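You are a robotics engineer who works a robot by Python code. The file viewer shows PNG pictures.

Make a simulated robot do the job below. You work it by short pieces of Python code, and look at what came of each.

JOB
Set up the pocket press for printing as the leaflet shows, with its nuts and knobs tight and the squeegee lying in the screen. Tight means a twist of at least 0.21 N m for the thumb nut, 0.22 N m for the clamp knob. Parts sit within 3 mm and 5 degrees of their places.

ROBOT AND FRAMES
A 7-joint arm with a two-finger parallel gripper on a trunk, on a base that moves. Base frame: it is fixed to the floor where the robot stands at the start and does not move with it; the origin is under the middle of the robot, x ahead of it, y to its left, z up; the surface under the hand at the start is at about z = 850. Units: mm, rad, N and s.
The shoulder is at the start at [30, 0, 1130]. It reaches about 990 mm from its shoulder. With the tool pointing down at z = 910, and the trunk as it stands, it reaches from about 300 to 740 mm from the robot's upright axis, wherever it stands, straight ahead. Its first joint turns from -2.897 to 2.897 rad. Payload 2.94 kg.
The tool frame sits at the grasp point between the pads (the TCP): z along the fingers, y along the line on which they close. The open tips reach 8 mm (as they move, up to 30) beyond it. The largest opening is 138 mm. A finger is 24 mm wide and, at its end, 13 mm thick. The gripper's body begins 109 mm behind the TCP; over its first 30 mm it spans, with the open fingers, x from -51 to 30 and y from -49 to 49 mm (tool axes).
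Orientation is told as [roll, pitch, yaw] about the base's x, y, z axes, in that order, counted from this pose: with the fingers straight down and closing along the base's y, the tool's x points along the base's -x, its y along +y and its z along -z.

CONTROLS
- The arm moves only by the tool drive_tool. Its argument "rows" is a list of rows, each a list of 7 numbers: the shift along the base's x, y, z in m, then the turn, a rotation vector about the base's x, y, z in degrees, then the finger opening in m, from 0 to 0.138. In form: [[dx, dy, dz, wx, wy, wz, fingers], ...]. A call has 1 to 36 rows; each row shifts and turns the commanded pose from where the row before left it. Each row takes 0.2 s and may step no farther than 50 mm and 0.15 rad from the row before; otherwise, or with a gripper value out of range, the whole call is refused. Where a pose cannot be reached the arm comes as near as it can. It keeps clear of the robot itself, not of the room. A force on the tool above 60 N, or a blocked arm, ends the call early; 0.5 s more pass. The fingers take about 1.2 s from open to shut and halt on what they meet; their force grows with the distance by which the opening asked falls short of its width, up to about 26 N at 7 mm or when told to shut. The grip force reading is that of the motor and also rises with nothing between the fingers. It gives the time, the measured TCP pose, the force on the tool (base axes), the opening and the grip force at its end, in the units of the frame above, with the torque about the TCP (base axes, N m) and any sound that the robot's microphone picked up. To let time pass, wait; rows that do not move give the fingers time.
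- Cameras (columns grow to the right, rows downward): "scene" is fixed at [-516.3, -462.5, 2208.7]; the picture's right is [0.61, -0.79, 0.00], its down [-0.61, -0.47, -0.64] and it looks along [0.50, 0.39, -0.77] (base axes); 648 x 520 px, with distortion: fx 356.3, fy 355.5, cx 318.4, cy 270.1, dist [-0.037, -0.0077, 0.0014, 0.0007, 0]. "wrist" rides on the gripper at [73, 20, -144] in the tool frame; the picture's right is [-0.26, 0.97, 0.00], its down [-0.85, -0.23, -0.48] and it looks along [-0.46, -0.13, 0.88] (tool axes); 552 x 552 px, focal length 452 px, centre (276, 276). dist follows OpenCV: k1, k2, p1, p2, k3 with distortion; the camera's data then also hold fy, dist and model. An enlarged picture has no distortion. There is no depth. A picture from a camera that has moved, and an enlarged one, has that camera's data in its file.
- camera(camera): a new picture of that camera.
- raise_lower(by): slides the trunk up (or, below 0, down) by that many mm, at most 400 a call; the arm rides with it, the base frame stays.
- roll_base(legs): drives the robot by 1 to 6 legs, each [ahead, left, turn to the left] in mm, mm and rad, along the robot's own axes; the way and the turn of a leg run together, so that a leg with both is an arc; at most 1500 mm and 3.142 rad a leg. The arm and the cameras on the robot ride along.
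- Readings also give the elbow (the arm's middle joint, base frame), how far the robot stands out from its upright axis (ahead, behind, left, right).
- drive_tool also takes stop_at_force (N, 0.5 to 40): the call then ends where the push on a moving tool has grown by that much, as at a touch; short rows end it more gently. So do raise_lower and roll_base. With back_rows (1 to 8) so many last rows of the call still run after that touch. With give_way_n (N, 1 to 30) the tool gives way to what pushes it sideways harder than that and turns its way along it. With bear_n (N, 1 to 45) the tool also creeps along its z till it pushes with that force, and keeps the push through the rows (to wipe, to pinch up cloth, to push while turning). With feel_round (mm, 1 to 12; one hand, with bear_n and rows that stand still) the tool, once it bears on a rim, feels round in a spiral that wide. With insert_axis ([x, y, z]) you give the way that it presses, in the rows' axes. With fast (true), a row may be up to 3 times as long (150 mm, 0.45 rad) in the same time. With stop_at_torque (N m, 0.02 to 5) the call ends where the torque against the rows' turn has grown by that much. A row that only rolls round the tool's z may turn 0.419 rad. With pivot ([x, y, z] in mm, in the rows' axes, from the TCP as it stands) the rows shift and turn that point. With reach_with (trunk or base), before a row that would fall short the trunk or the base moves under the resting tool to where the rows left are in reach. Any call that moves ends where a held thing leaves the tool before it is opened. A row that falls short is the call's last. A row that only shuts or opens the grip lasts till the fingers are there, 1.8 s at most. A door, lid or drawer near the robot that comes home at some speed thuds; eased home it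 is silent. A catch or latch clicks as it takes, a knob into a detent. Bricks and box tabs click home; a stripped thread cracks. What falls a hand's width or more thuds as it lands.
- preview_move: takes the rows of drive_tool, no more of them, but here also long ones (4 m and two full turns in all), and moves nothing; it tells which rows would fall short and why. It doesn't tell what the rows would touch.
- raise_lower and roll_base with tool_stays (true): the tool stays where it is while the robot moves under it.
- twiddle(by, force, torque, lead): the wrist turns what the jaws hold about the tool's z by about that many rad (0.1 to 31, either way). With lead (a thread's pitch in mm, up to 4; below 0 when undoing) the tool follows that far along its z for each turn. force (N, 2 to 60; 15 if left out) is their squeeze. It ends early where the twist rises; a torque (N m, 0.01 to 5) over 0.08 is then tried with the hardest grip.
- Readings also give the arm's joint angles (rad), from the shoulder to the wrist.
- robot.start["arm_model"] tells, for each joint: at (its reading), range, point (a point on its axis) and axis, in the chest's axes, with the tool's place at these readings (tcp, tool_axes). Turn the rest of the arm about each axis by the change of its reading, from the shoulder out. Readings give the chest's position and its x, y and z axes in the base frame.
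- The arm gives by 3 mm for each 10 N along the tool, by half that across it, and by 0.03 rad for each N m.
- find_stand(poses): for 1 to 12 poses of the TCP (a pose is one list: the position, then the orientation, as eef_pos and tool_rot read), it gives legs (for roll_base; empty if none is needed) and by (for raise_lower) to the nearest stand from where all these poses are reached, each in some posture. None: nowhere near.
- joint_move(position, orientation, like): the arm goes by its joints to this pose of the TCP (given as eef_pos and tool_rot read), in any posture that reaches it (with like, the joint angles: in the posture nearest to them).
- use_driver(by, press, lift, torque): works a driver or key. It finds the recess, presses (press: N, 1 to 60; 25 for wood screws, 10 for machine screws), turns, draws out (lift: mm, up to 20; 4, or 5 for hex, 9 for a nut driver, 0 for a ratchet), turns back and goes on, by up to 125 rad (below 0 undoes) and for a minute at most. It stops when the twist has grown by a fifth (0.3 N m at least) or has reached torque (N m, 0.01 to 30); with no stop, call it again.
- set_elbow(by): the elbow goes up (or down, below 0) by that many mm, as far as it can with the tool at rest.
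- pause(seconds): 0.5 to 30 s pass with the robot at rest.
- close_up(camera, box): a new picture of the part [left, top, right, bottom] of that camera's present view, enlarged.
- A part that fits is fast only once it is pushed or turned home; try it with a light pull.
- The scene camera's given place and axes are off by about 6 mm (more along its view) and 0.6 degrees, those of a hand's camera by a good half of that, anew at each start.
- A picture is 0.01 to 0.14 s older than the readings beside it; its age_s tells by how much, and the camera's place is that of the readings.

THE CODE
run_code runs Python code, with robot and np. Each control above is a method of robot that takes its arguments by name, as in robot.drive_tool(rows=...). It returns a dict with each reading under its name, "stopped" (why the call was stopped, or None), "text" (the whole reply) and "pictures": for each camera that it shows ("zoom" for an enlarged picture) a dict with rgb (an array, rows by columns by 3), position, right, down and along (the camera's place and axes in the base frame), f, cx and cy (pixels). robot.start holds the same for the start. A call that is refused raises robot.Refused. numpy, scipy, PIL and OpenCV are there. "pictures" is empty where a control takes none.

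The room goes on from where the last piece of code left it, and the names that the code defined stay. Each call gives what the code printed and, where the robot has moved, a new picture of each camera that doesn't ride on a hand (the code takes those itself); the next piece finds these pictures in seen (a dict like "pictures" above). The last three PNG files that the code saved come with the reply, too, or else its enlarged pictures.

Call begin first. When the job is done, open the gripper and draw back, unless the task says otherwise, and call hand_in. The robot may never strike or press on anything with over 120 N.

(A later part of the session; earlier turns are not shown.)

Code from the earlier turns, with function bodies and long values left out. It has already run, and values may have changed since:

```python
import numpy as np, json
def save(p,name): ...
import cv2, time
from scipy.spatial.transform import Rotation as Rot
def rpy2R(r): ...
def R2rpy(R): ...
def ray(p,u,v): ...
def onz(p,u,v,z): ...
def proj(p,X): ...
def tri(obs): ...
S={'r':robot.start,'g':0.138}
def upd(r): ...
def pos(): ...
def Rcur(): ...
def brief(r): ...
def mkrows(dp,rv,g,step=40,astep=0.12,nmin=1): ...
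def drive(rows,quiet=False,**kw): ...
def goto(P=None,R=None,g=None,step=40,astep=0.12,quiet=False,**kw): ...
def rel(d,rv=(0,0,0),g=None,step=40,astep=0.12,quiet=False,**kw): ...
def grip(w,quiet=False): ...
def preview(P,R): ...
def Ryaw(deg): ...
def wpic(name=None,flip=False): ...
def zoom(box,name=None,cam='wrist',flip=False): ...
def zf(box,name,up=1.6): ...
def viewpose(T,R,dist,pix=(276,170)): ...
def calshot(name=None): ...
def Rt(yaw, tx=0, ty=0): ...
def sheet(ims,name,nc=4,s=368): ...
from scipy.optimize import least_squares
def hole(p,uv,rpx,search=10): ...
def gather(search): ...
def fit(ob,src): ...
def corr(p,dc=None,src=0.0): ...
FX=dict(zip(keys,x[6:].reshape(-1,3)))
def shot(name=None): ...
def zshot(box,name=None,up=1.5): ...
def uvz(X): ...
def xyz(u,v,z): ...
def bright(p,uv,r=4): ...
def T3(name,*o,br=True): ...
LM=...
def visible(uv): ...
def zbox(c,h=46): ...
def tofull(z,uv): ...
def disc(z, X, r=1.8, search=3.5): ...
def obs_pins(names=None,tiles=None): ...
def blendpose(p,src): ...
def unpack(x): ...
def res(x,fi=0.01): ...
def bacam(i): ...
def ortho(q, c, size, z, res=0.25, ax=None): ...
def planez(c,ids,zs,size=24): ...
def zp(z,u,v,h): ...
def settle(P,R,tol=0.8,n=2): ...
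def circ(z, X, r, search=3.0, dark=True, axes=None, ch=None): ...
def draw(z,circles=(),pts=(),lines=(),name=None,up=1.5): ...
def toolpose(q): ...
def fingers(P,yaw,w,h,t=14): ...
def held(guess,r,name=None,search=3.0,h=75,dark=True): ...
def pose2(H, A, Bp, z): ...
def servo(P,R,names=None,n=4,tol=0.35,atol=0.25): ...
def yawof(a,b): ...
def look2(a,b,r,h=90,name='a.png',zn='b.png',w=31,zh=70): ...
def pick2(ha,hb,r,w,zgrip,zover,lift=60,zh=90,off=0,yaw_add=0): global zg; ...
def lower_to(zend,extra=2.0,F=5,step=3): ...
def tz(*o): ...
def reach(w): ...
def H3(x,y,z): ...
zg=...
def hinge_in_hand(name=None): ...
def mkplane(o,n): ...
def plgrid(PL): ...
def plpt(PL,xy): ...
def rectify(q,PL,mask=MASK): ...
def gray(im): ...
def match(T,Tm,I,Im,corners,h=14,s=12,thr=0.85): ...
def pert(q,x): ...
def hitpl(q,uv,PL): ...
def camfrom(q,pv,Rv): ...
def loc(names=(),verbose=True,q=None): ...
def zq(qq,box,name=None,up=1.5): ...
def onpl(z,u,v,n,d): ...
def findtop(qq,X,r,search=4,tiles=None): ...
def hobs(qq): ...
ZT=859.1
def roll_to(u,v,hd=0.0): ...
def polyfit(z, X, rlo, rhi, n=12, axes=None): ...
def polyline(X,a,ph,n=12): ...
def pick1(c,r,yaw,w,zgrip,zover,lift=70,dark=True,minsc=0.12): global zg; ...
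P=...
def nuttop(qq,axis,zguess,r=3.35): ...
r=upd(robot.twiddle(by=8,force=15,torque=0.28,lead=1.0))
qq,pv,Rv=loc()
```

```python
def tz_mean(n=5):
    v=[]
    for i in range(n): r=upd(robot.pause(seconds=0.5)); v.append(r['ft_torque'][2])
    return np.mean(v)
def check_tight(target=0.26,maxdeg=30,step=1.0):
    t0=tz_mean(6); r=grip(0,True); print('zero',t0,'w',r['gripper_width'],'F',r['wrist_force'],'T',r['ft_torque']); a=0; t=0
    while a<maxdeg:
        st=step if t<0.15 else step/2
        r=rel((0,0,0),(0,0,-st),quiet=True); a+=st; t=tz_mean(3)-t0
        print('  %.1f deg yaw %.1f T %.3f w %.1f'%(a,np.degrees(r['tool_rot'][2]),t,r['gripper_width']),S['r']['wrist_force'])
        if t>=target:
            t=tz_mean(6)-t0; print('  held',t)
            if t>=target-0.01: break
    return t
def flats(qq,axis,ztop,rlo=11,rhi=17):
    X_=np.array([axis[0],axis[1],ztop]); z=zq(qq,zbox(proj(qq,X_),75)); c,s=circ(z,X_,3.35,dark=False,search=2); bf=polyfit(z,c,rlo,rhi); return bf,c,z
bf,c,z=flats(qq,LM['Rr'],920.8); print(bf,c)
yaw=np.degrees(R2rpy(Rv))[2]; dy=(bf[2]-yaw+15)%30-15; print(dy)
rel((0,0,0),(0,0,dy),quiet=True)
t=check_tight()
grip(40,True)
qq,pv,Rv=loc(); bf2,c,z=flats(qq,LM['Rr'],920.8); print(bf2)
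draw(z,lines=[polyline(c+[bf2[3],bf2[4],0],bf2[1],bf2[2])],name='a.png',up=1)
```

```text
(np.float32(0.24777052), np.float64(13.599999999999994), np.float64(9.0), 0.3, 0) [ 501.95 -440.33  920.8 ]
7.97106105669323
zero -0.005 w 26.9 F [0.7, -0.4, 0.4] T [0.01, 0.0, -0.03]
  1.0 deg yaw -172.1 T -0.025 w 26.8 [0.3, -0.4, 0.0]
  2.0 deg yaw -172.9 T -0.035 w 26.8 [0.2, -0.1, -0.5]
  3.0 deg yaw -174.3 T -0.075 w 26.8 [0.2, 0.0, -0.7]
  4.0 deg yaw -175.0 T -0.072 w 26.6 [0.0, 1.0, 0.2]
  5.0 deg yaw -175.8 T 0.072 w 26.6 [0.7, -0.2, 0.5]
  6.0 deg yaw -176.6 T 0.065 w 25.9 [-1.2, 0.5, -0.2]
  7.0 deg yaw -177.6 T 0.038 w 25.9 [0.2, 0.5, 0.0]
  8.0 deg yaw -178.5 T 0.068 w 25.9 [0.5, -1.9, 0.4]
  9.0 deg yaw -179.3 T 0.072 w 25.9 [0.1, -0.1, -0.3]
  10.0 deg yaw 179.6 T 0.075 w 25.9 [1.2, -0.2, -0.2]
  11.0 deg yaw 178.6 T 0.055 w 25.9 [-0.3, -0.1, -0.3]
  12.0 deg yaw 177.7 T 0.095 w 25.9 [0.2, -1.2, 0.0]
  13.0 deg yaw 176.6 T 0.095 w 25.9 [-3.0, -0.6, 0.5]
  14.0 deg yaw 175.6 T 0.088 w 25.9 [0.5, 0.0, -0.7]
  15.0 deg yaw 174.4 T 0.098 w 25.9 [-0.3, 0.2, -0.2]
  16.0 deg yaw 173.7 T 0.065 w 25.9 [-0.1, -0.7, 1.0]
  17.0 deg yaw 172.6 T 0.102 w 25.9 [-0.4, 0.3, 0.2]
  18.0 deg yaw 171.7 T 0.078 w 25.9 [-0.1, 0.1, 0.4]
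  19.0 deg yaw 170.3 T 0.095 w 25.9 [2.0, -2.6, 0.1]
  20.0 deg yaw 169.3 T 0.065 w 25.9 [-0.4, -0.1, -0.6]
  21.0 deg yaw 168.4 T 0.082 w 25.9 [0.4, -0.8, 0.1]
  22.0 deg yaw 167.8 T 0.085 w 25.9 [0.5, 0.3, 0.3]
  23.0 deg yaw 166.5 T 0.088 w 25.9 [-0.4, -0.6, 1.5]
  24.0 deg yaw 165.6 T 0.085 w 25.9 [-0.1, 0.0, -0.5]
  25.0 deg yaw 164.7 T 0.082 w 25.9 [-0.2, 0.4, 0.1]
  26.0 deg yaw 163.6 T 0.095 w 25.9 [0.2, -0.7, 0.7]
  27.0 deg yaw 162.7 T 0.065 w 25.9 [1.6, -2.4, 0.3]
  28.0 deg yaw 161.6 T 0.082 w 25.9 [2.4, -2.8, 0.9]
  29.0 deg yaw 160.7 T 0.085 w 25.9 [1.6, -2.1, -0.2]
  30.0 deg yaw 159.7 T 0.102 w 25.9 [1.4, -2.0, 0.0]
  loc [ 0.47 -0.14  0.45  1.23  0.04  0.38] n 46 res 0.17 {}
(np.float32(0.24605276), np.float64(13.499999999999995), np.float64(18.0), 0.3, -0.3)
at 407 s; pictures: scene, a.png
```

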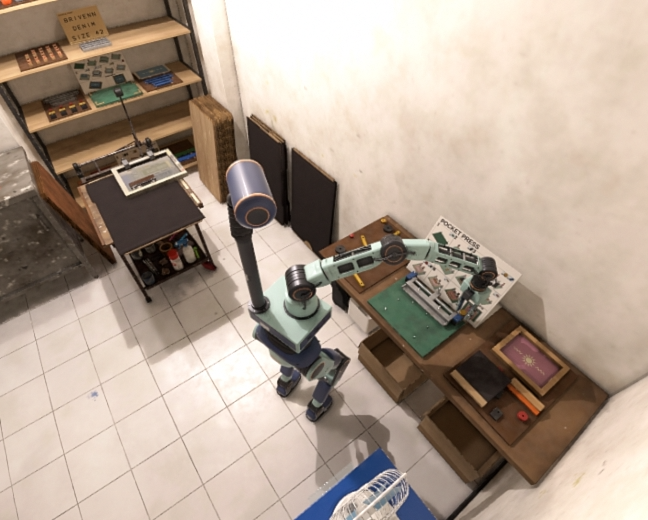

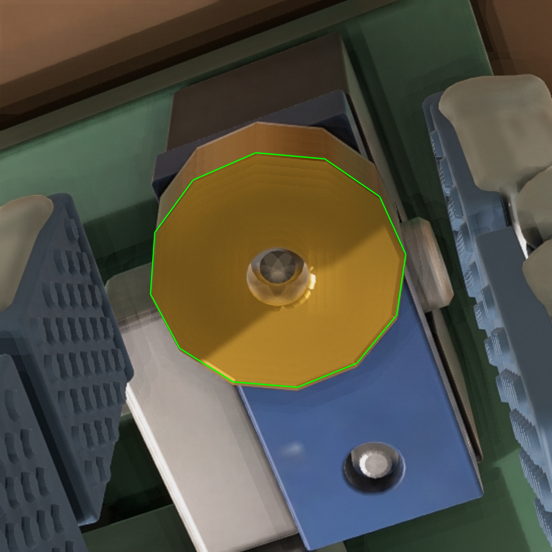

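```python
def yawnow(): return np.degrees(S['r']['tool_rot'][2])
def spin(deg,g=None,st=15,**kw):
    n=int(np.ceil(abs(deg)/st)); return drive([[0,0,0,0,0,deg/n,S['g'] if g is None else g/1000]]*n,quiet=True,**kw)
def tighten(target=0.27,maxdeg=200,zero=0.0,big=10):
    a=0; t=tz_mean(3)-zero; log=[]
    while a<maxdeg:
        st=big if t<0.12 else (4 if t<0.2 else 2)
        r=spin(-st,stop_at_torque=0.2); a+=st; t=tz_mean(4)-zero
        log.append('%.0f:%.3f(w%.1f,Fz%.1f)'%(a,t,r['gripper_width'],S['r']['wrist_force'][2]))
        if r['stopped'] or 'sound' in r['text'] or 'heard' in r['text']: brief(r)
        if t>=target:
            t=tz_mean(8)-zero; log.append('held %.3f'%t)
            if t>=target-0.012: break
    print(' '.join(log)); return t
yaw=np.degrees(R2rpy(Rv))[2]; dy=(bf2[2]-3-yaw+15)%30-15; print(dy)
spin(180+dy,g=40)
qq,pv,Rv=loc(); e=LM['Rr']-pv; e[2]=936.5-pv[2]; rel(e,quiet=True); print(e)
r=grip(0); t=tighten(maxdeg=180)
```

```text
row 1: the torque grew by the amount asked; the commanded pose is now the measured one
  joints allow a turn about the tool's z of: [3.142, -3.142] | stopped in row 1: the torque grew by the amount asked; the commanded pose is now the measured one
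t=435.6 pos=[ 501.8 -440.6  936.8] rot=[  0.1   0.3 -51.3] F=[-0.4 -0.1  0.4] T=[0.02, 0.01, -0.14] w=25.7 gf=25.6
  STOPPED: stopped in row 1: the torque grew by the amount asked; the commanded pose is now the measured one
  joints allow a turn about the tool's z of: [3.142, -3.142] | stopped in row 1: the torque grew by the amount asked; the commanded pose is now the measured one
t=438.4 pos=[ 501.8 -440.6  936.8] rot=[  0.1   0.4 -54.4] F=[ 0.  -0.6  0.1] T=[0.03, 0.0, -0.15] w=25.7 gf=26.0
  STOPPED: stopped in row 1: the torque grew by the amount asked; the commanded pose is now the measured one
  joints allow a turn about the tool's z of: [3.142, -3.142] | stopped in row 1: the torque grew by the amount asked; the commanded pose is now the measured one
t=438.4 pos=[ 501.8 -440.6  936.8] rot=[  0.1   0.4 -54.4] F=[ 0.  -0.6  0.1] T=[0.03, 0.0, -0.15] w=25.7 gf=26.0
  STOPPED: stopped in row 1: the torque grew by the amount asked; the commanded pose is now the measured one
  joints allow a turn about the tool's z of: [3.142, -3.142] | stopped in row 1: the torque grew by the amount asked; the commanded pose is now the measured one
t=441.2 pos=[ 501.8 -440.7  936.8] rot=[  0.1   0.3 -57.1] F=[-0.1 -1.  -0.3] T=[-0.01, -0.03, -0.14] w=25.7 gf=26.3
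  STOPPED: stopped in row 1: the torque grew by the amount asked; the commanded pose is now the measured one
  joints allow a turn about the tool's z of: [3.142, -3.316] | stopped in row 1: the torque grew by the amount asked; the commanded pose is now the measured one
t=441.2 pos=[ 501.8 -440.7  936.8] rot=[  0.1   0.3 -57.1] F=[-0.1 -1.  -0.3] T=[-0.01, -0.03, -0.14] w=25.7 gf=26.3
  STOPPED: stopped in row 1: the torque grew by the amount asked; the commanded pose is now the measured one
  joints allow a turn about the tool's z of: [3.142, -3.316] | stopped in row 1: the torque grew by the amount asked; the commanded pose is now the measured one
t=444.0 pos=[ 501.8 -440.7  936.8] rot=[  0.2   0.4 -59.9] F=[-0.4  0.   0.4] T=[0.0, -0.04, -0.19] w=25.7 gf=25.9
  STOPPED: stopped in row 1: the torque grew by the amount asked; the commanded pose is now the measured one
  joints allow a turn about the tool's z of: [3.142, -3.316] | stopped in row 1: the torque grew by the amount asked; the commanded pose is now the measured one
t=444.0 pos=[ 501.8 -440.7  936.8] rot=[  0.2   0.4 -59.9] F=[-0.4  0.   0.4] T=[0.0, -0.04, -0.19] w=25.7 gf=25.9
  STOPPED: stopped in row 1: the torque grew by the amount asked; the commanded pose is now the measured one
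  joints allow a turn about the tool's z of: [3.142, -3.316] | stopped in row 1: the torque grew by the amount asked; the commanded pose is now the measured one
t=446.8 pos=[ 501.8 -440.7  936.8] rot=[  0.1   0.4 -62.5] F=[-0.2  0.4  0.4] T=[0.02, -0.04, -0.14] w=25.7 gf=25.5
  STOPPED: stopped in row 1: the torque grew by the amount asked; the commanded pose is now the measured one
  joints allow a turn about the tool's z of: [2.967, -3.316] | stopped in row 1: the torque grew by the amount asked; the commanded pose is now the measured one
t=446.8 pos=[ 501.8 -440.7  936.8] rot=[  0.1   0.4 -62.5] F=[-0.2  0.4  0.4] T=[0.02, -0.04, -0.14] w=25.7 gf=25.5
  STOPPED: stopped in row 1: the torque grew by the amount asked; the commanded pose is now the measured one
  joints allow a turn about the tool's z of: [2.967, -3.316] | stopped in row 1: the torque grew by the amount asked; the commanded pose is now the measured one
t=449.6 pos=[ 501.8 -440.8  936.8] rot=[  0.1   0.3 -65.5] F=[ 0.2 -0.1 -0.3] T=[0.03, 0.0, -0.14] w=25.7 gf=25.4
  STOPPED: stopped in row 1: the torque grew by the amount asked; the commanded pose is now the measured one
  joints allow a turn about the tool's z of: [2.967, -3.316] | stopped in row 1: the torque grew by the amount asked; the commanded pose is now the measured one
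t=449.6 pos=[ 501.8 -440.8  936.8] rot=[  0.1   0.3 -65.5] F=[ 0.2 -0.1 -0.3] T=[0.03, 0.0, -0.14] w=25.7 gf=25.4
  STOPPED: stopped in row 1: the torque grew by the amount asked; the commanded pose is now the measured one
  joints allow a turn about the tool's z of: [2.967, -3.316] | stopped in row 1: the torque grew by the amount asked; the commanded pose is now the measured one
t=452.4 pos=[ 501.8 -440.8  936.8] rot=[  0.1   0.4 -68.1] F=[ 0.2  0.6 -0.7] T=[0.05, 0.03, -0.09] w=25.7 gf=26.1
  STOPPED: stopped in row 1: the torque grew by the amount asked; the commanded pose is now the measured one
  joints allow a turn about the tool's z of: [2.967, -3.491] | stopped in row 1: the torque grew by the amount asked; the commanded pose is now the measured one
t=452.4 pos=[ 501.8 -440.8  936.8] rot=[  0.1   0.4 -68.1] F=[ 0.2  0.6 -0.7] T=[0.05, 0.03, -0.09] w=25.7 gf=26.1
  STOPPED: stopped in row 1: the torque grew by the amount asked; the commanded pose is now the measured one
  joints allow a turn about the tool's z of: [2.967, -3.491] | stopped in row 1: the torque grew by the amount asked; the commanded pose is now the measured one
t=455.2 pos=[ 501.7 -440.9  936.8] rot=[  0.1   0.5 -70.4] F=[ 0.7 -0.5 -0.2] T=[-0.01, 0.01, -0.13] w=25.7 gf=25.9
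  STOPPED: stopped in row 1: the torque grew by the amount asked; the commanded pose is now the measured one
  joints allow a turn about the tool's z of: [2.967, -3.491] | stopped in row 1: the torque grew by the amount asked; the commanded pose is now the measured one
t=455.2 pos=[ 501.7 -440.9  936.8] rot=[  0.1   0.5 -70.4] F=[ 0.7 -0.5 -0.2] T=[-0.01, 0.01, -0.13] w=25.7 gf=25.9
  STOPPED: stopped in row 1: the torque grew by the amount asked; the commanded pose is now the measured one
  joints allow a turn about the tool's z of: [2.967, -3.491] | stopped in row 1: the torque grew by the amount asked; the commanded pose is now the measured one
t=458.0 pos=[ 501.7 -440.9  936.8] rot=[  0.1   0.4 -73.1] F=[ 0.1  0.5 -0.7] T=[0.01, -0.02, -0.19] w=25.7 gf=25.8
  STOPPED: stopped in row 1: the torque grew by the amount asked; the commanded pose is now the measured one
  joints allow a turn about the tool's z of: [2.793, -3.491] | stopped in row 1: the torque grew by the amount asked; the commanded pose is now the measured one
t=458.0 pos=[ 501.7 -440.9  936.8] rot=[  0.1   0.4 -73.1] F=[ 0.1  0.5 -0.7] T=[0.01, -0.02, -0.19] w=25.7 gf=25.8
  STOPPED: stopped in row 1: the torque grew by the amount asked; the commanded pose is now the measured one
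  joints allow a turn about the tool's z of: [2.793, -3.491] | stopped in row 1: the torque grew by the amount asked; the commanded pose is now the measured one
t=460.8 pos=[ 501.7 -441.   936.7] rot=[  0.1   0.4 -75.5] F=[ 0.5 -0.1 -0.2] T=[0.0, -0.02, -0.15] w=25.7 gf=25.5
  STOPPED: stopped in row 1: the torque grew by the amount asked; the commanded pose is now the measured one
  joints allow a turn about the tool's z of: [2.793, -3.491] | stopped in row 1: the torque grew by the amount asked; the commanded pose is now the measured one
t=460.8 pos=[ 501.7 -441.   936.7] rot=[  0.1   0.4 -75.5] F=[ 0.5 -0.1 -0.2] T=[0.0, -0.02, -0.15] w=25.7 gf=25.5
  STOPPED: stopped in row 1: the torque grew by the amount asked; the commanded pose is now the measured one
  joints allow a turn about the tool's z of: [2.793, -3.491] | stopped in row 1: the torque grew by the amount asked; the commanded pose is now the measured one
10:-0.007(w25.7,Fz-0.6) 20:-0.017(w25.7,Fz1.1) 30:-0.020(w25.7,Fz-0.1) 40:-0.048(w25.7,Fz0.3) 50:-0.048(w25.7,Fz-0.4) 60:-0.030(w25.7,Fz0.1) 70:-0.035(w25.7,Fz-0.2) 80:-0.025(w25.7,Fz0.0) 90:-0.048(w25.7,Fz0.1) 100:-0.025(w25.7,Fz0.1) 110:-0.048(w25.7,Fz0.2) 120:-0.050(w25.7,Fz0.2) 130:-0.033(w25.7,Fz0.3) 140:-0.037(w25.7,Fz-0.4) 150:-0.048(w25.7,Fz-0.7) 160:-0.045(w25.7,Fz0.1) 170:-0.052(w25.7,Fz-0.5) 180:-0.040(w25.7,Fz-0.6)
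at 463 s; pictures: scene
```

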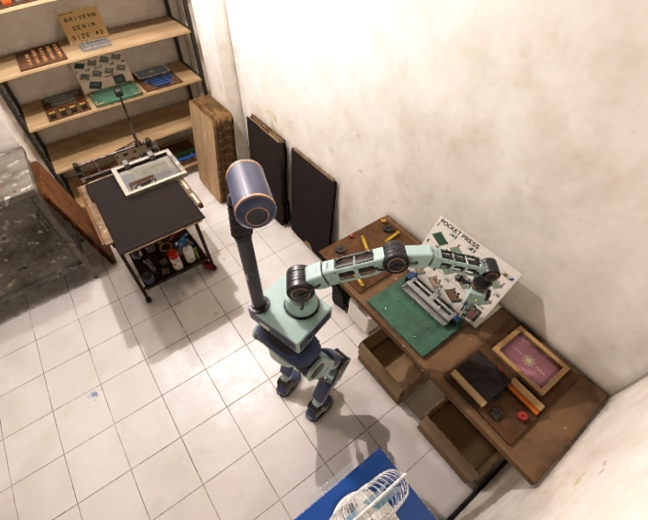

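```python
print(r['text'] if False else '')
SOUNDS=[]
_known=['time','eef_pos','tool_rot','wrist_force','ft_torque','gripper_','joint angles','elbow','trunk travel','robot x','stands out','chest','joints allow','mean force','stopped']
def upd(r):
    if 'eef_pos' in r:
        S['r']=r
        for l in r['text'].split('\n'):
            if l and not any(l.startswith(k) for k in _known) and not l.startswith('fingers rolled') and not l.startswith('strokes'): SOUNDS.append((r['time'],l)); print('  !!',r['time'],l)
    return r
def brief(r):
    s='t=%.1f pos=%s rot=%s F=%s T=%s w=%.1f gf=%.1f'%(r['time'],np.array(r['eef_pos']),np.round(np.degrees(r['tool_rot']),1),np.array(r['wrist_force']),r['ft_torque'],r['gripper_width'],r['gripper_force'])
    if 'mean force' in r: s+=' meanF=%s'%r['mean force']
    if 'fingers rolled' in r: s+=' rolled=%s'%r['fingers rolled']
    if r['stopped']: s+='\n  STOPPED: '+str(r['stopped'])[:70]
    print(s)
qq,pv,Rv=loc(); bf3,c,z=flats(qq,LM['Rr'],920.8); print('before',bf2,'dy',dy,'start yaw',159.7+180+dy-360); print('now',bf3,np.degrees(R2rpy(Rv)),nuttop(qq,LM['Rr'],921))
draw(z,lines=[polyline(c+[bf3[3],bf3[4],0],bf3[1],bf3[2])],name='a.png',up=1.3)
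zoom([440,295,485,331],'b.png',cam='scene')
```

```text
loc [-0.34 -0.31 -0.66  0.35  0.18 -0.31] n 41 res 0.22 {}
before (np.float32(0.24605276), np.float64(13.499999999999995), np.float64(18.0), 0.3, -0.3) dy 5.8271738565171916 start yaw -14.472826143482848
now (np.float32(0.23414552), np.float64(13.499999999999995), np.float64(21.0), 0, 0) [  0.1    0.52 -75.26] (np.float64(920.0896985550629), np.float32(0.19671106))
at 463 s; pictures: a.png, b.png
```

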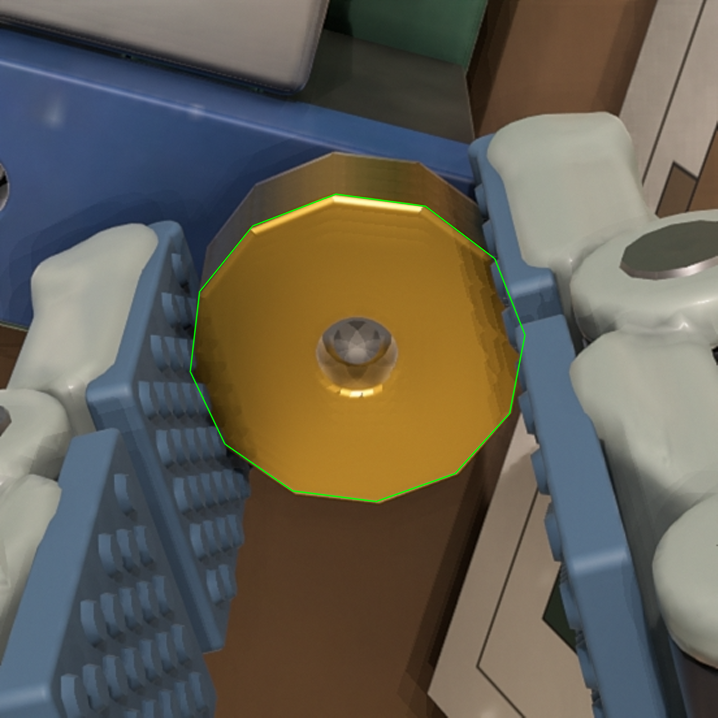

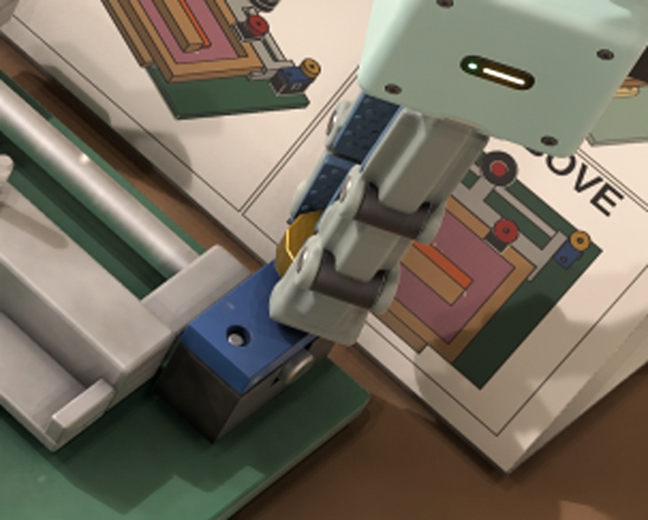

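```python
def phase(z,X,a=13.5,n=12,ph0=None):
    # fine fit of the polygon's phase and centre from edge points
    th=np.radians(np.arange(0,360,1.5)); ring=np.c_[np.cos(th),np.sin(th),0*th]
    rr=np.arange(a-1.2,a+1.8,0.02); img=cv2.GaussianBlur(np.log(z['rgb'].astype(np.float32)+12),(0,0),0.8)
    uv=proj(z,(X+ring[:,None]*rr[None,:,None]).reshape(-1,3)).reshape(len(th),len(rr),2).astype(np.float32)-.5
    I=cv2.remap(img,uv[...,0],uv[...,1],cv2.INTER_LINEAR); G=np.linalg.norm(I[:,8:]-I[:,:-8],axis=2); rr=rr[4:-4]; re=rr[G.argmax(1)]
    def rs(x):
        d=(np.degrees(th)-x[0]+180/n)%(360/n)-180/n
        return x[1]/np.cos(np.radians(d))+x[2]*np.cos(th)+x[3]*np.sin(th)-re
    best=min((least_squares(rs,[p0,a,0,0],loss='cauchy',f_scale=0.06) for p0 in np.arange(0,360/n,5)),key=lambda s:s.cost)
    return best.x[0]%(360/n)
def nutphase(axis,ztop,a=13.5):
    qq,pv,Rv=loc(verbose=False); X_=np.array([axis[0],axis[1],ztop]); z=zq(qq,zbox(proj(qq,X_),75 if a<15 else 90)); c,s=circ(z,X_,3.35,dark=False,search=2)
    return phase(z,c,a),np.degrees(R2rpy(Rv))[2]
print(nutphase(LM['Rr'],920.8))
for i in range(6):
    r=rel((0,0,0),(0,0,-0.4),quiet=True); ts=[r['ft_torque'][2]]
    for j in range(3): r=rel((0,0,0),quiet=True); ts.append(r['ft_torque'][2])
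    ph,yw=nutphase(LM['Rr'],920.8); print(i,ts,'nut %.2f tool %.2f'%(ph,yw),r['time'],r['joint angles'][6])
```

```text
(np.float64(22.02689291446044), np.float64(-75.26162492065313))
0 [0.13, 0.13, 0.1, 0.1] nut 21.75 tool -75.61 464.1 0.354
1 [0.27, 0.16, 0.1, 0.16] nut 21.57 tool -75.91 465.5 0.36
2 [0.22, 0.14, 0.11, 0.12] nut 21.26 tool -76.24 466.8 0.367
3 [0.18, 0.13, 0.12, 0.12] nut 20.84 tool -76.57 468.1 0.372
4 [0.23, 0.14, 0.13, 0.11] nut 20.63 tool -76.90 469.3 0.377
5 [0.23, 0.26, 0.15, 0.14] nut 20.07 tool -77.41 470.5 0.384
at 471 s; pictures: scene, 765_zoom.png, 771_zoom.png, 777_zoom.png
```

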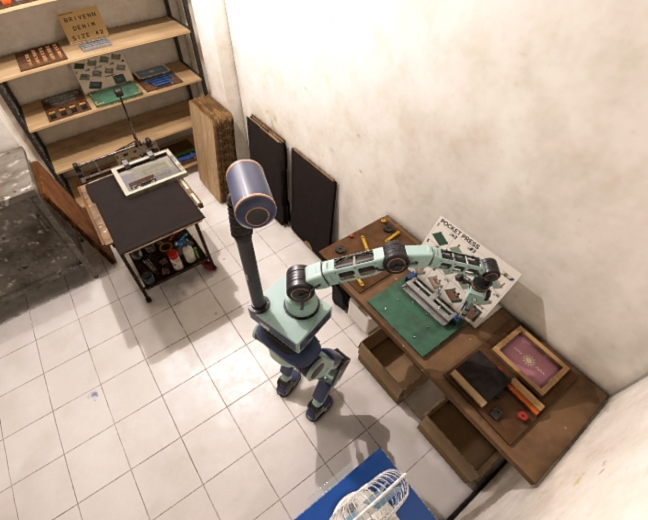

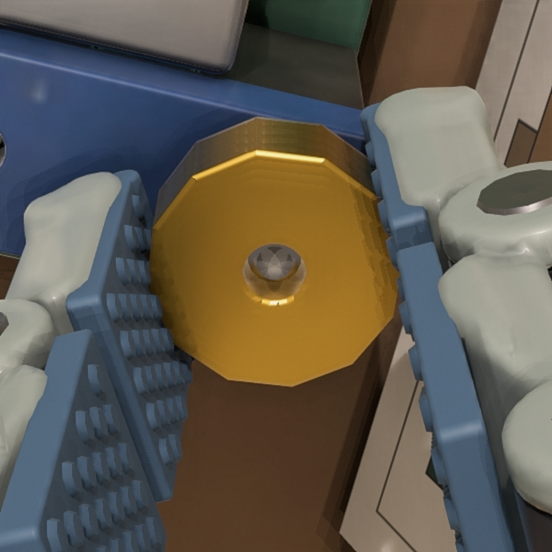

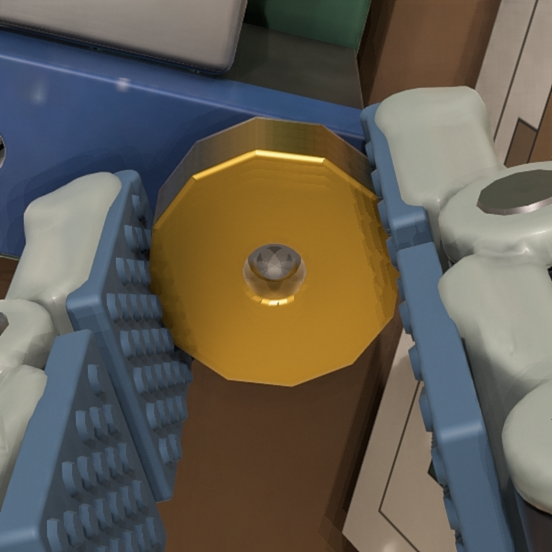

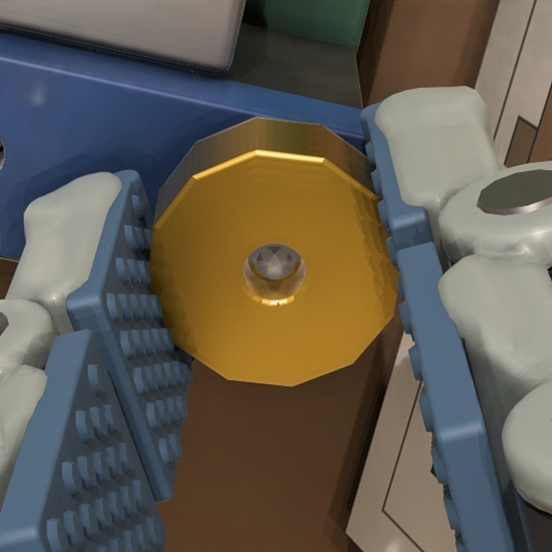

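```python
for T_ in [1,2,4,8]:
    r=upd(robot.pause(seconds=T_)); t=tz_mean(4); ph,yw=nutphase(LM['Rr'],920.8); print(r['time'],'T %.3f nut %.2f tool %.2f'%(t,ph,yw))
save(shot(),'a.png')
```

```text
471.5 T 0.052 nut 20.09 tool -77.50
475.6 T 0.038 nut 20.15 tool -77.52
481.6 T 0.040 nut 20.12 tool -77.53
491.6 T 0.033 nut 20.23 tool -77.53
at 494 s; pictures: scene, a.png
```

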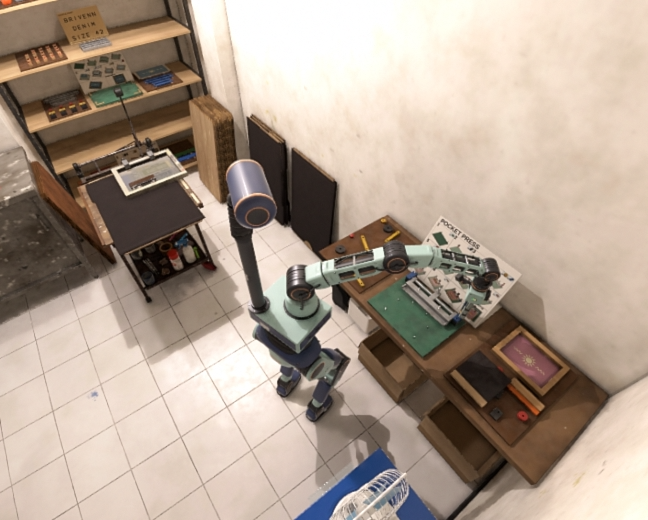

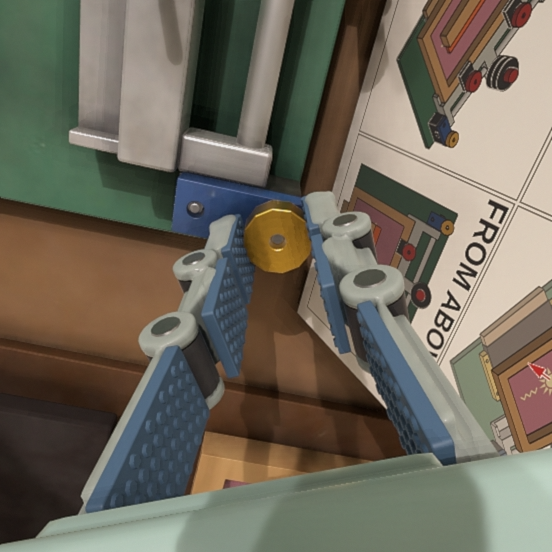

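```python
def probe(X,rate=0.3,n=12,axis=None,ztop=920.8,a=13.5):
    axis=LM['Rr'] if axis is None else axis
    upd(robot.pause(seconds=2)); t0=tz_mean(4); p0,y0=nutphase(axis,ztop,a)
    r=upd(robot.drive_tool(rows=[[0,0,0,0,0,-rate,0]]*n,stop_at_torque=X))
    p1,y1=nutphase(axis,ztop,a)
    print('limit %.2f from %.3f: %s; end T %.2f; nut %.2f tool %.2f'%(X,t0,(r['stopped'] or 'no stop')[:40],r['ft_torque'][2],(p1-p0+15)%30-15,y1-y0)); return r
r=probe(0.2)
if r['stopped']: r=probe(0.28)
save(shot(),'a.png')
```

```text
limit 0.20 from 0.030: stopped in row 8: the torque grew by the; end T -0.03; nut -1.43 tool -1.63
limit 0.28 from 0.000: stopped in row 7: the torque grew by the; end T -0.03; nut -0.96 tool -1.06
at 507 s; pictures: scene, a.png
```

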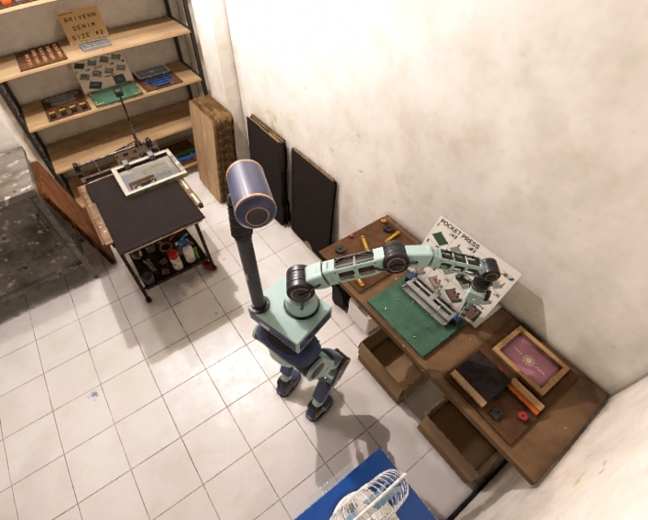

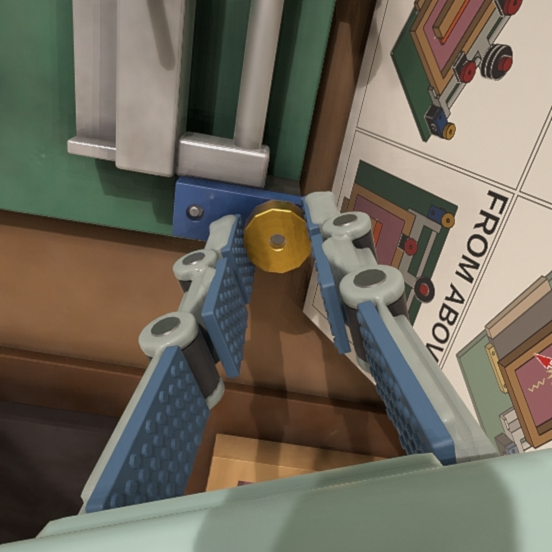

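```python
grip(42,True); rel((0,0,80),step=15,quiet=True)
goto(xyz(500,-100,1040),Ryaw(-15),quiet=True)
goto(xyz(480,50,1040),quiet=True)
roll_to(30,290)
n2=FX['n2']
preview([n2[0],n2[1],955],Ryaw(-15)); preview([n2[0],n2[1],890],Ryaw(-15))
print(SOUNDS)
```

```text
t=515.3 pos=[ 531.3   95.6 1041.2] rot=[  0.1   0.  -14.7] F=[-0.4  0.   0.5] T=[0.04, -0.03, -0.01] w=42.4 gf=0.0
base [ 23.48 291.55   0.  ] 0.007
every row is in reach
every row is in reach
[]
at 515 s; pictures: scene
```

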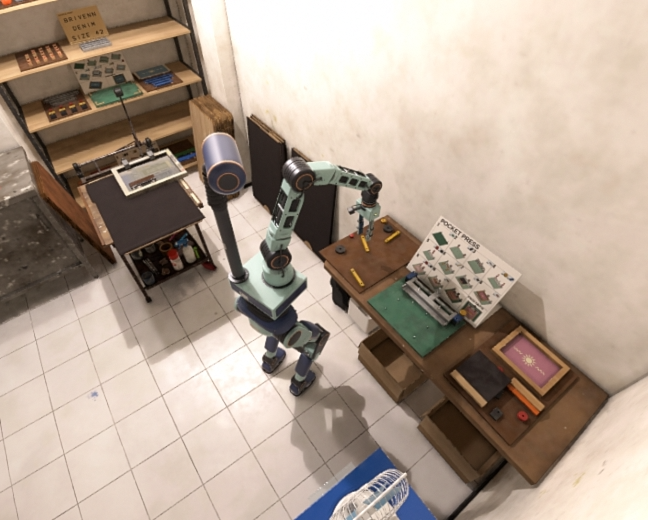

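```python
goto(xyz(735,357,960),Ryaw(-12),g=34,step=30)
q=shot(); z=zshot(zbox(proj(q,n2),50))
hn,s=circ(z,n2,3.35); ph=phase(z,hn); print(hn,s,ph,S['r']['joint angles'])
yaw=ph-30 if ph>5 else ph; print(yaw)
draw(z,[(hn,3.35)],lines=[polyline(hn,13.5,ph)],name='b.png',up=1)
draw(q,lines=fingers(hn,yaw,34,875),name='a.png')
```

```text
t=517.8 pos=[803.2 148.2 959.9] rot=[ -0.3   0.1 -12.1] F=[ 0.4  0.1 -0.3] T=[0.03, 0.0, -0.03] w=34.8 gf=0.1
[821.27 146.3  875.59] 0.24776092 19.75106491163396 [0.222, 1.061, 0.098, 0.723, -0.091, 1.363, 0.061]
-10.24893508836604
at 518 s; pictures: scene, b.png, a.png
```

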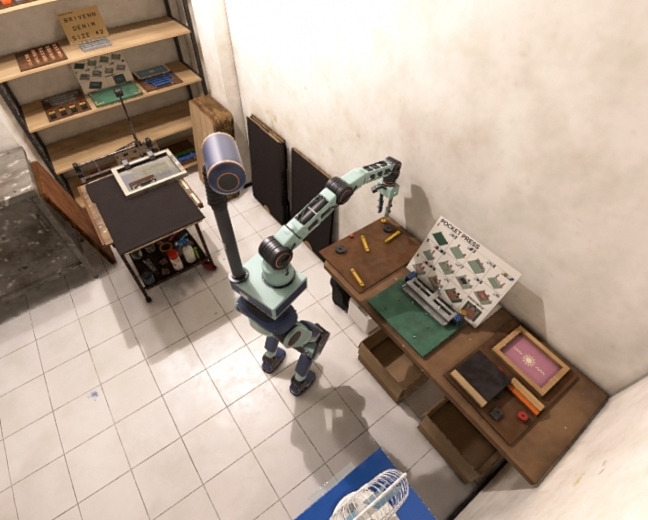

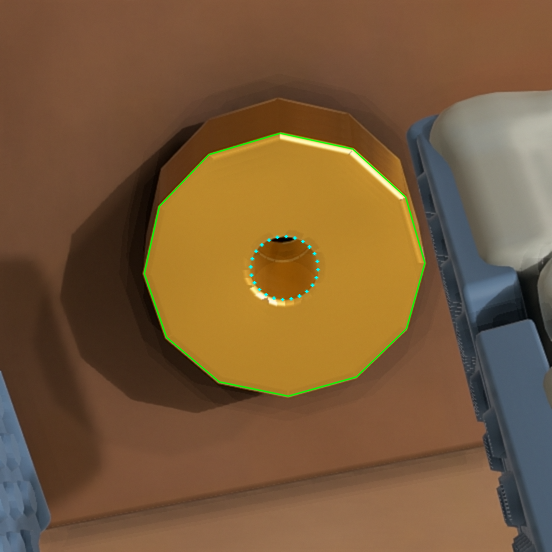

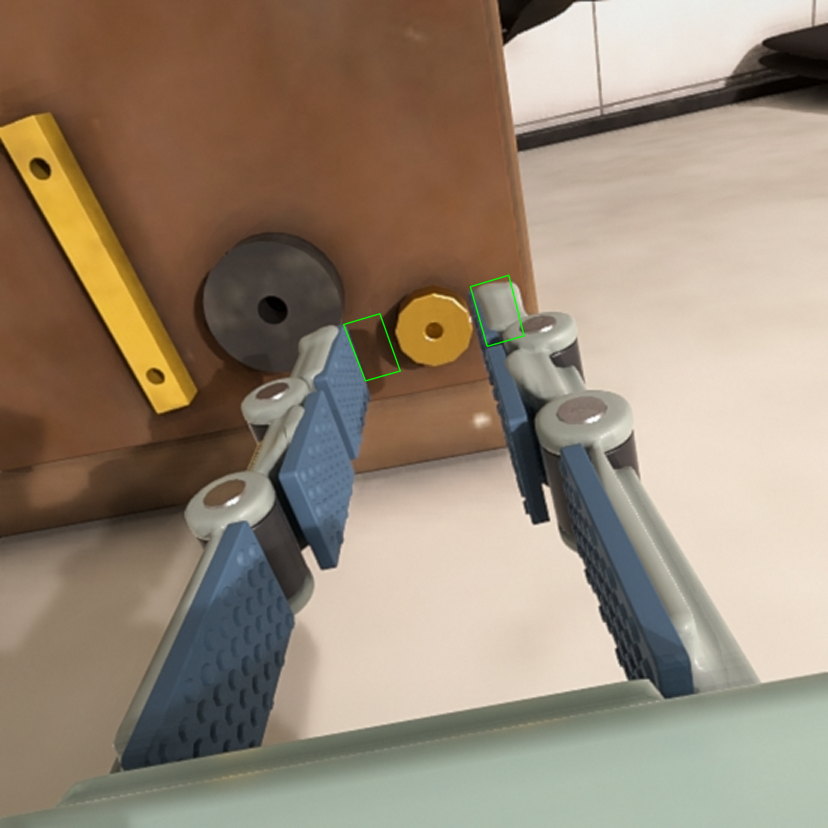

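```python
wl=[uvz(onz(q,u/1.5,v/1.5,0)) for u,v in [(520,137),(720,84)]]; print(wl)
if wl[0][0]>825:
  grip(32,True)
  if pick1(hn,3.35,yaw,32,891.5,918):
    H=held([(0,0,zg-875)],3.35,'a.png',h=60)
    R=Ryaw(-15.6); P=LM['Lr']-R@H[0]; P[2]=917.4+(zg-ZT)+5; print(P)
    goto(xyz(640,300,1010),R,quiet=True); goto(xyz(560,80,1010),R,quiet=True); goto(P+[0,0,45],R,quiet=True); goto(P,R,step=15)
    qq,pv,Rv=servo(P,R,n=5,tol=0.35,atol=0.35)
    save(qq,'b.png'); print(S['r']['joint angles'])
```

```text
[array([813.8, 498.5,   0. ]), array([803.22, 794.99,   0.  ])]
at 518 s; pictures: none, as the robot has not moved
```

```python
grip(32,True)
r=goto([hn[0],hn[1],945],Ryaw(yaw),step=5,stop_at_force=4)
zoom([355,150,425,235],'c.png',cam='scene')
if not r['stopped'] and pick1(hn,3.35,yaw,32,891.5,918):
    H=held([(0,0,zg-875)],3.35,'a.png',h=60)
    R=Ryaw(-15.6); P=LM['Lr']-R@H[0]; P[2]=917.4+(zg-ZT)+5; print(P)
    goto(xyz(640,300,1010),R,quiet=True); goto(xyz(560,80,1010),R,quiet=True); goto(P+[0,0,45],R,quiet=True); goto(P,R,step=15)
    qq,pv,Rv=servo(P,R,n=5,tol=0.35,atol=0.35)
    save(qq,'b.png'); print(S['r']['joint angles'])
```

```text
t=520.1 pos=[821.1 145.7 943.8] rot=[  0.1  -0.1 -10.1] F=[-0.1  0.6  0.3] T=[0.0, 0.01, -0.01] w=31.3 gf=0.0
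recheck [-1.3  -1.19  0.  ] 0.07657937 tool off [ 0.69 -1.83]
NOT THERE
at 522 s; pictures: scene, c.png, a.png
```

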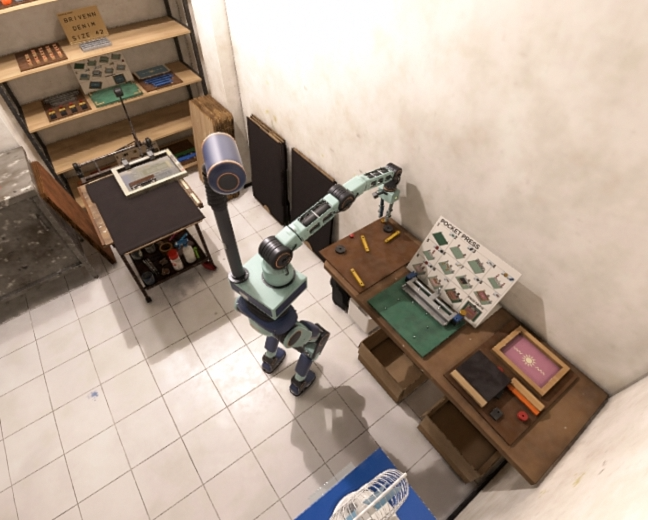

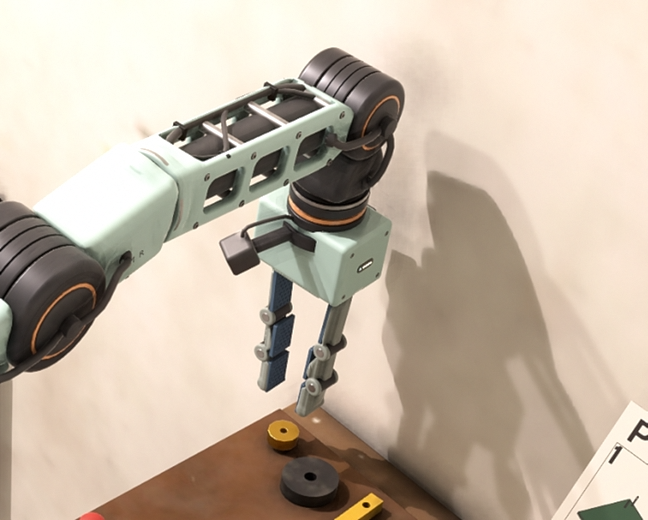

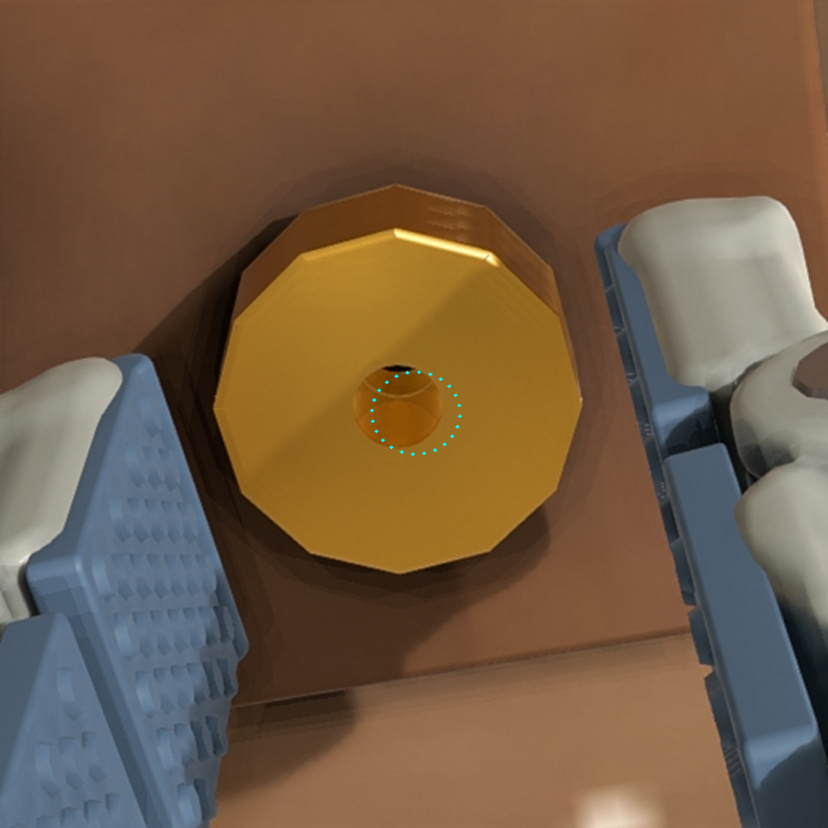

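```python
def polyc(z,X,a,n=12,axes=None,span=2.6):
    X=np.array(X,float); A=np.eye(3) if axes is None else axes
    for sp in (span,1.0):
        th=np.radians(np.arange(0,360,1.5)); ring=np.c_[np.cos(th),np.sin(th),0*th]@A.T
        rr=np.arange(a-sp,a+sp+0.5,0.02); img=cv2.GaussianBlur(np.log(z['rgb'].astype(np.float32)+12),(0,0),0.8)
        uv=proj(z,(X+ring[:,None]*rr[None,:,None]).reshape(-1,3)).reshape(len(th),len(rr),2).astype(np.float32)-.5
        I=cv2.remap(img,uv[...,0],uv[...,1],cv2.INTER_LINEAR); G=np.linalg.norm(I[:,8:]-I[:,:-8],axis=2); rr=rr[4:-4]; re=rr[G.argmax(1)]
        def rs(x):
            d=(np.degrees(th)-x[0]+180/n)%(360/n)-180/n if n else 0*th
            return np.r_[x[1]/np.cos(np.radians(d))+x[2]*np.cos(th)+x[3]*np.sin(th)-re,(x[1]-a)*0.5]
        st=[least_squares(rs,[p0,a,0,0],loss='cauchy',f_scale=0.5).x for p0 in (np.arange(0,360/n,6) if n else [0])]
        best=min((least_squares(rs,x0,loss='cauchy',f_scale=0.08) for x0 in st),key=lambda s:s.cost)
        X=X+A@np.array([best.x[2],best.x[3],0])
    return X,(best.x[0]%(360/n) if n else 0),best.x[1],np.mean(np.abs(best.fun)<0.2)
def pickp(c,a,n,yaw,w,zgrip,zover,lift=70,zh=75):
    global zg
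    R=Ryaw(yaw); P=c.copy(); P[2]=zover
    if np.linalg.norm(P-pos())>3 or abs(S['g']*1000-w)>0.1: goto(P,R,g=w,step=20,quiet=True); settle(P,R)
    q=shot(); z=zshot(zbox(proj(q,c),zh)); c2,ph,aa,s=polyc(z,c,a,n); tp_=toolpose(q)[0]; print('recheck',c2-c,ph,aa,s,'tool off',(c2-tp_)[:2])
    if s<0.4 or np.linalg.norm(c2-c)>2.5:
        draw(z,[(c2,aa)],name='a.png'); print('NOT THERE'); return False
    d=c2-tp_; d[2]=0; rel(d,quiet=True)
    r_=rel((0,0,zgrip-tp_[2]),step=5,stop_at_force=4,quiet=True)
    if r_['stopped']: shot('a.png'); return False
    grip(0); zg=pos()[2]
    rel((0,0,lift),step=15); return True
def heldp(ztool,a,n,name=None,h=75):
    q=shot(); Pt,Rt_=toolpose(q); G=Pt+Rt_@np.array([0,0,ztool]); z=zshot(zbox(proj(q,G),h))
    c,ph,aa,s=polyc(z,G,a,n,axes=Rt_); o=Rt_.T@(c-Pt); print('  held',o,ph,aa,s)
    if name: draw(z,[(c,aa)],pts=[c],name=name,up=1)
    return o
if pickp(hn,13.5,12,yaw,32,891.5,918):
    H=[heldp(zg-875,13.5,12,'a.png')]
    R=Ryaw(-15.6); P=LM['Lr']-R@H[0]; P[2]=917.4+(zg-ZT)+5; print(P)
    goto(xyz(640,300,1010),R,quiet=True); goto(xyz(560,80,1010),R,quiet=True); goto(P+[0,0,45],R,quiet=True); goto(P,R,step=15)
    qq,pv,Rv=servo(P,R,n=5,tol=0.35,atol=0.35)
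    save(qq,'b.png'); print(S['r']['joint angles'])
```

```text
recheck [-1.09 -1.04  0.  ] 19.792282869987893 13.586532208011645 0.970954356846473 tool off [ 0.9  -1.68]
t=524.8 pos=[821.2 145.3 890.1] rot=[  0.    0.4 -10.5] F=[ 0.5 -0.1  1.4] T=[0.02, -0.05, -0.01] w=27.3 gf=25.2 meanF=[0.2, -0.16, 0.01]
t=526.3 pos=[821.8 143.9 962.3] rot=[  0.    0.4 -10.5] F=[ 0.1 -0.1 -1.2] T=[-0.01, 0.04, 0.0] w=26.7 gf=25.5
  held [ 1.25  0.41 15.1 ] 0.45868355873510347 13.462749309020007 0.6680497925311203
[ 578.76 -170.51  953.4 ]
t=531.6 pos=[ 577.8 -168.3  954. ] rot=[ -0.3  -0.1 -15.4] F=[ 1.2 -0.2 -0.5] T=[0.01, -0.01, 0.03] w=26.7 gf=25.8
  loc [ 0.86 -0.49 -0.37  0.44  0.2   0.14] n 40 res 0.25 {}
err [-0.53 -1.86 -0.27] [ 0.27 -0.   -0.24]
  loc [-0.26 -0.02  0.54 -1.01  0.54  0.51] n 41 res 0.23 {}
err [-0.02  1.93 -0.05] [-0.55  0.15  0.28]
  loc [ 0.87 -0.1  -0.01 -0.41  0.04 -0.3 ] n 43 res 0.23 {}
err [ 0.23 -0.99  0.02] [ 0.2  -0.01 -0.3 ]
  loc [-0.09 -0.75  0.64 -0.63  0.19 -0.71] n 40 res 0.19 {}
err [0.53 0.41 0.4 ] [0.15 0.05 0.19]
  loc [ 0.02 -0.88  0.03 -0.9   0.51 -0.62] n 42 res 0.21 {}
err [-0.66  0.   -0.65] [-0.18 -0.29  0.24]
[0.806, 0.855, 0.033, 1.131, -0.028, 1.162, -0.492]
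at 534 s; pictures: scene, a.png, b.png
```

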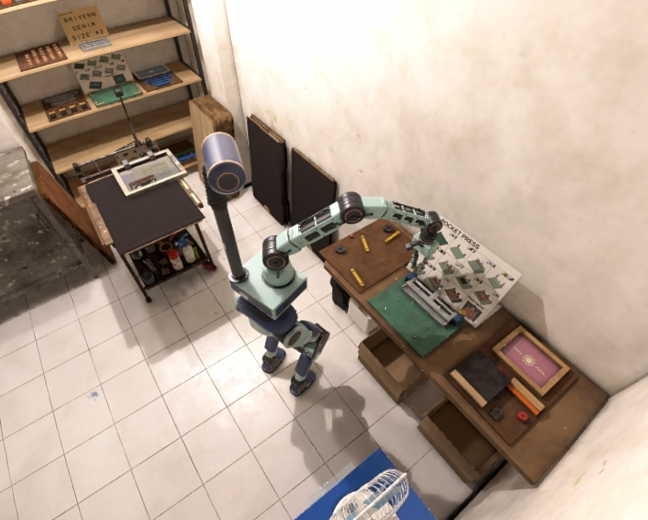

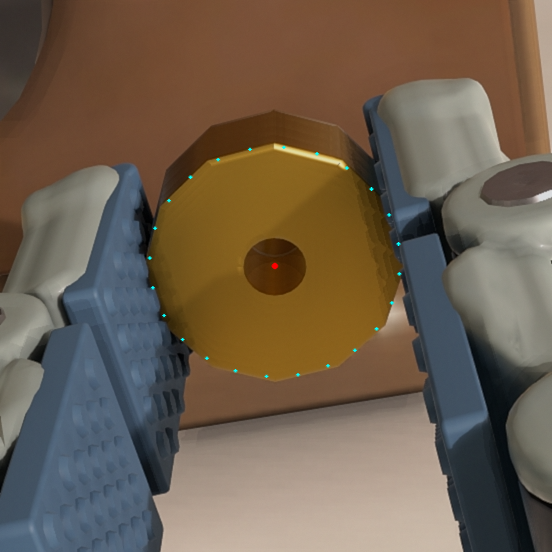

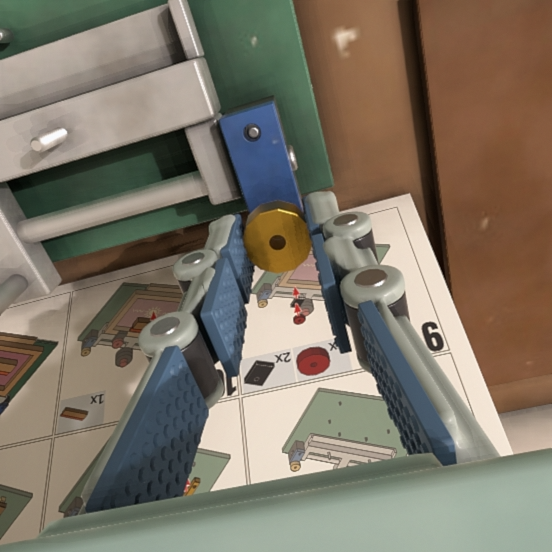

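```python
def servo(P,R,names=None,n=5,tol=0.35,atol=0.3,gain=0.55):
    for i in range(n):
        qq,pv,Rv=loc(names,verbose=(i==0))
        e=P-pv; rv=np.degrees(Rot.from_matrix(R@Rv.T).as_rotvec()); print('err',e,rv)
        if (np.linalg.norm(e[:2])<tol and np.abs(rv).max()<atol) or i==n-1: break
        rel(e*gain,rv*gain,quiet=True)
    return qq,pv,Rv
qq,pv,Rv=servo(P,R,n=3)
e=lower_to(904.75+zg-ZT,extra=0,F=3,step=1.2)
qq,pv,Rv=loc(); print(pv-P,'nut bottom',pv[2]-(zg-ZT))
if e<5:
    r=drive([[0,0,0,0,0,-15,0]]*12,bear_n=3,stop_at_torque=0.15)
    qq,pv,Rv=loc(); print(pv-P,'nut bottom',pv[2]-(zg-ZT))
zq(qq,[200,165,350,315],'a.png',up=1)
```

```text
loc [ 0.04 -0.87  0.04 -0.91  0.58 -0.69] n 41 res 0.21 {}
err [-0.67 -0.   -0.65] [-0.17 -0.3   0.24]
err [-0.09 -0.86  0.66] [ 0.18 -0.09 -0.24]
err [-0.35 -0.44  0.19] [ 0.   -0.11 -0.13]
t=538.1 pos=[ 579.1 -170.7  939.1] rot=[  0.4  -0.3 -15.6] F=[ 0.6  0.  -0.2] T=[0.03, -0.01, -0.02] w=26.0 gf=26.3
  STOPPED: stopped in row 13: the force on the tool changed by as much as was ask
height over seat 3.3500000000001364
  loc [-0.5  -0.1  -0.11 -0.79  0.71 -0.26] n 40 res 0.21 {}
[ -0.23  -0.18 -14.15] nut bottom 908.2456893314834
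t=541.0 pos=[ 576.4 -170.2  939.1] rot=[  0.2  -0.2 164.2] F=[-3.   0.6  2.7] T=[-0.01, -0.02, 0.01] w=26.0 gf=26.2
  loc [ 0.17  0.54 -0.44  0.96  1.17  0.86] n 36 res 0.22 {}
[ -2.19   1.12 -14.51] nut bottom 907.8908216278337
at 541 s; pictures: scene, a.png
```

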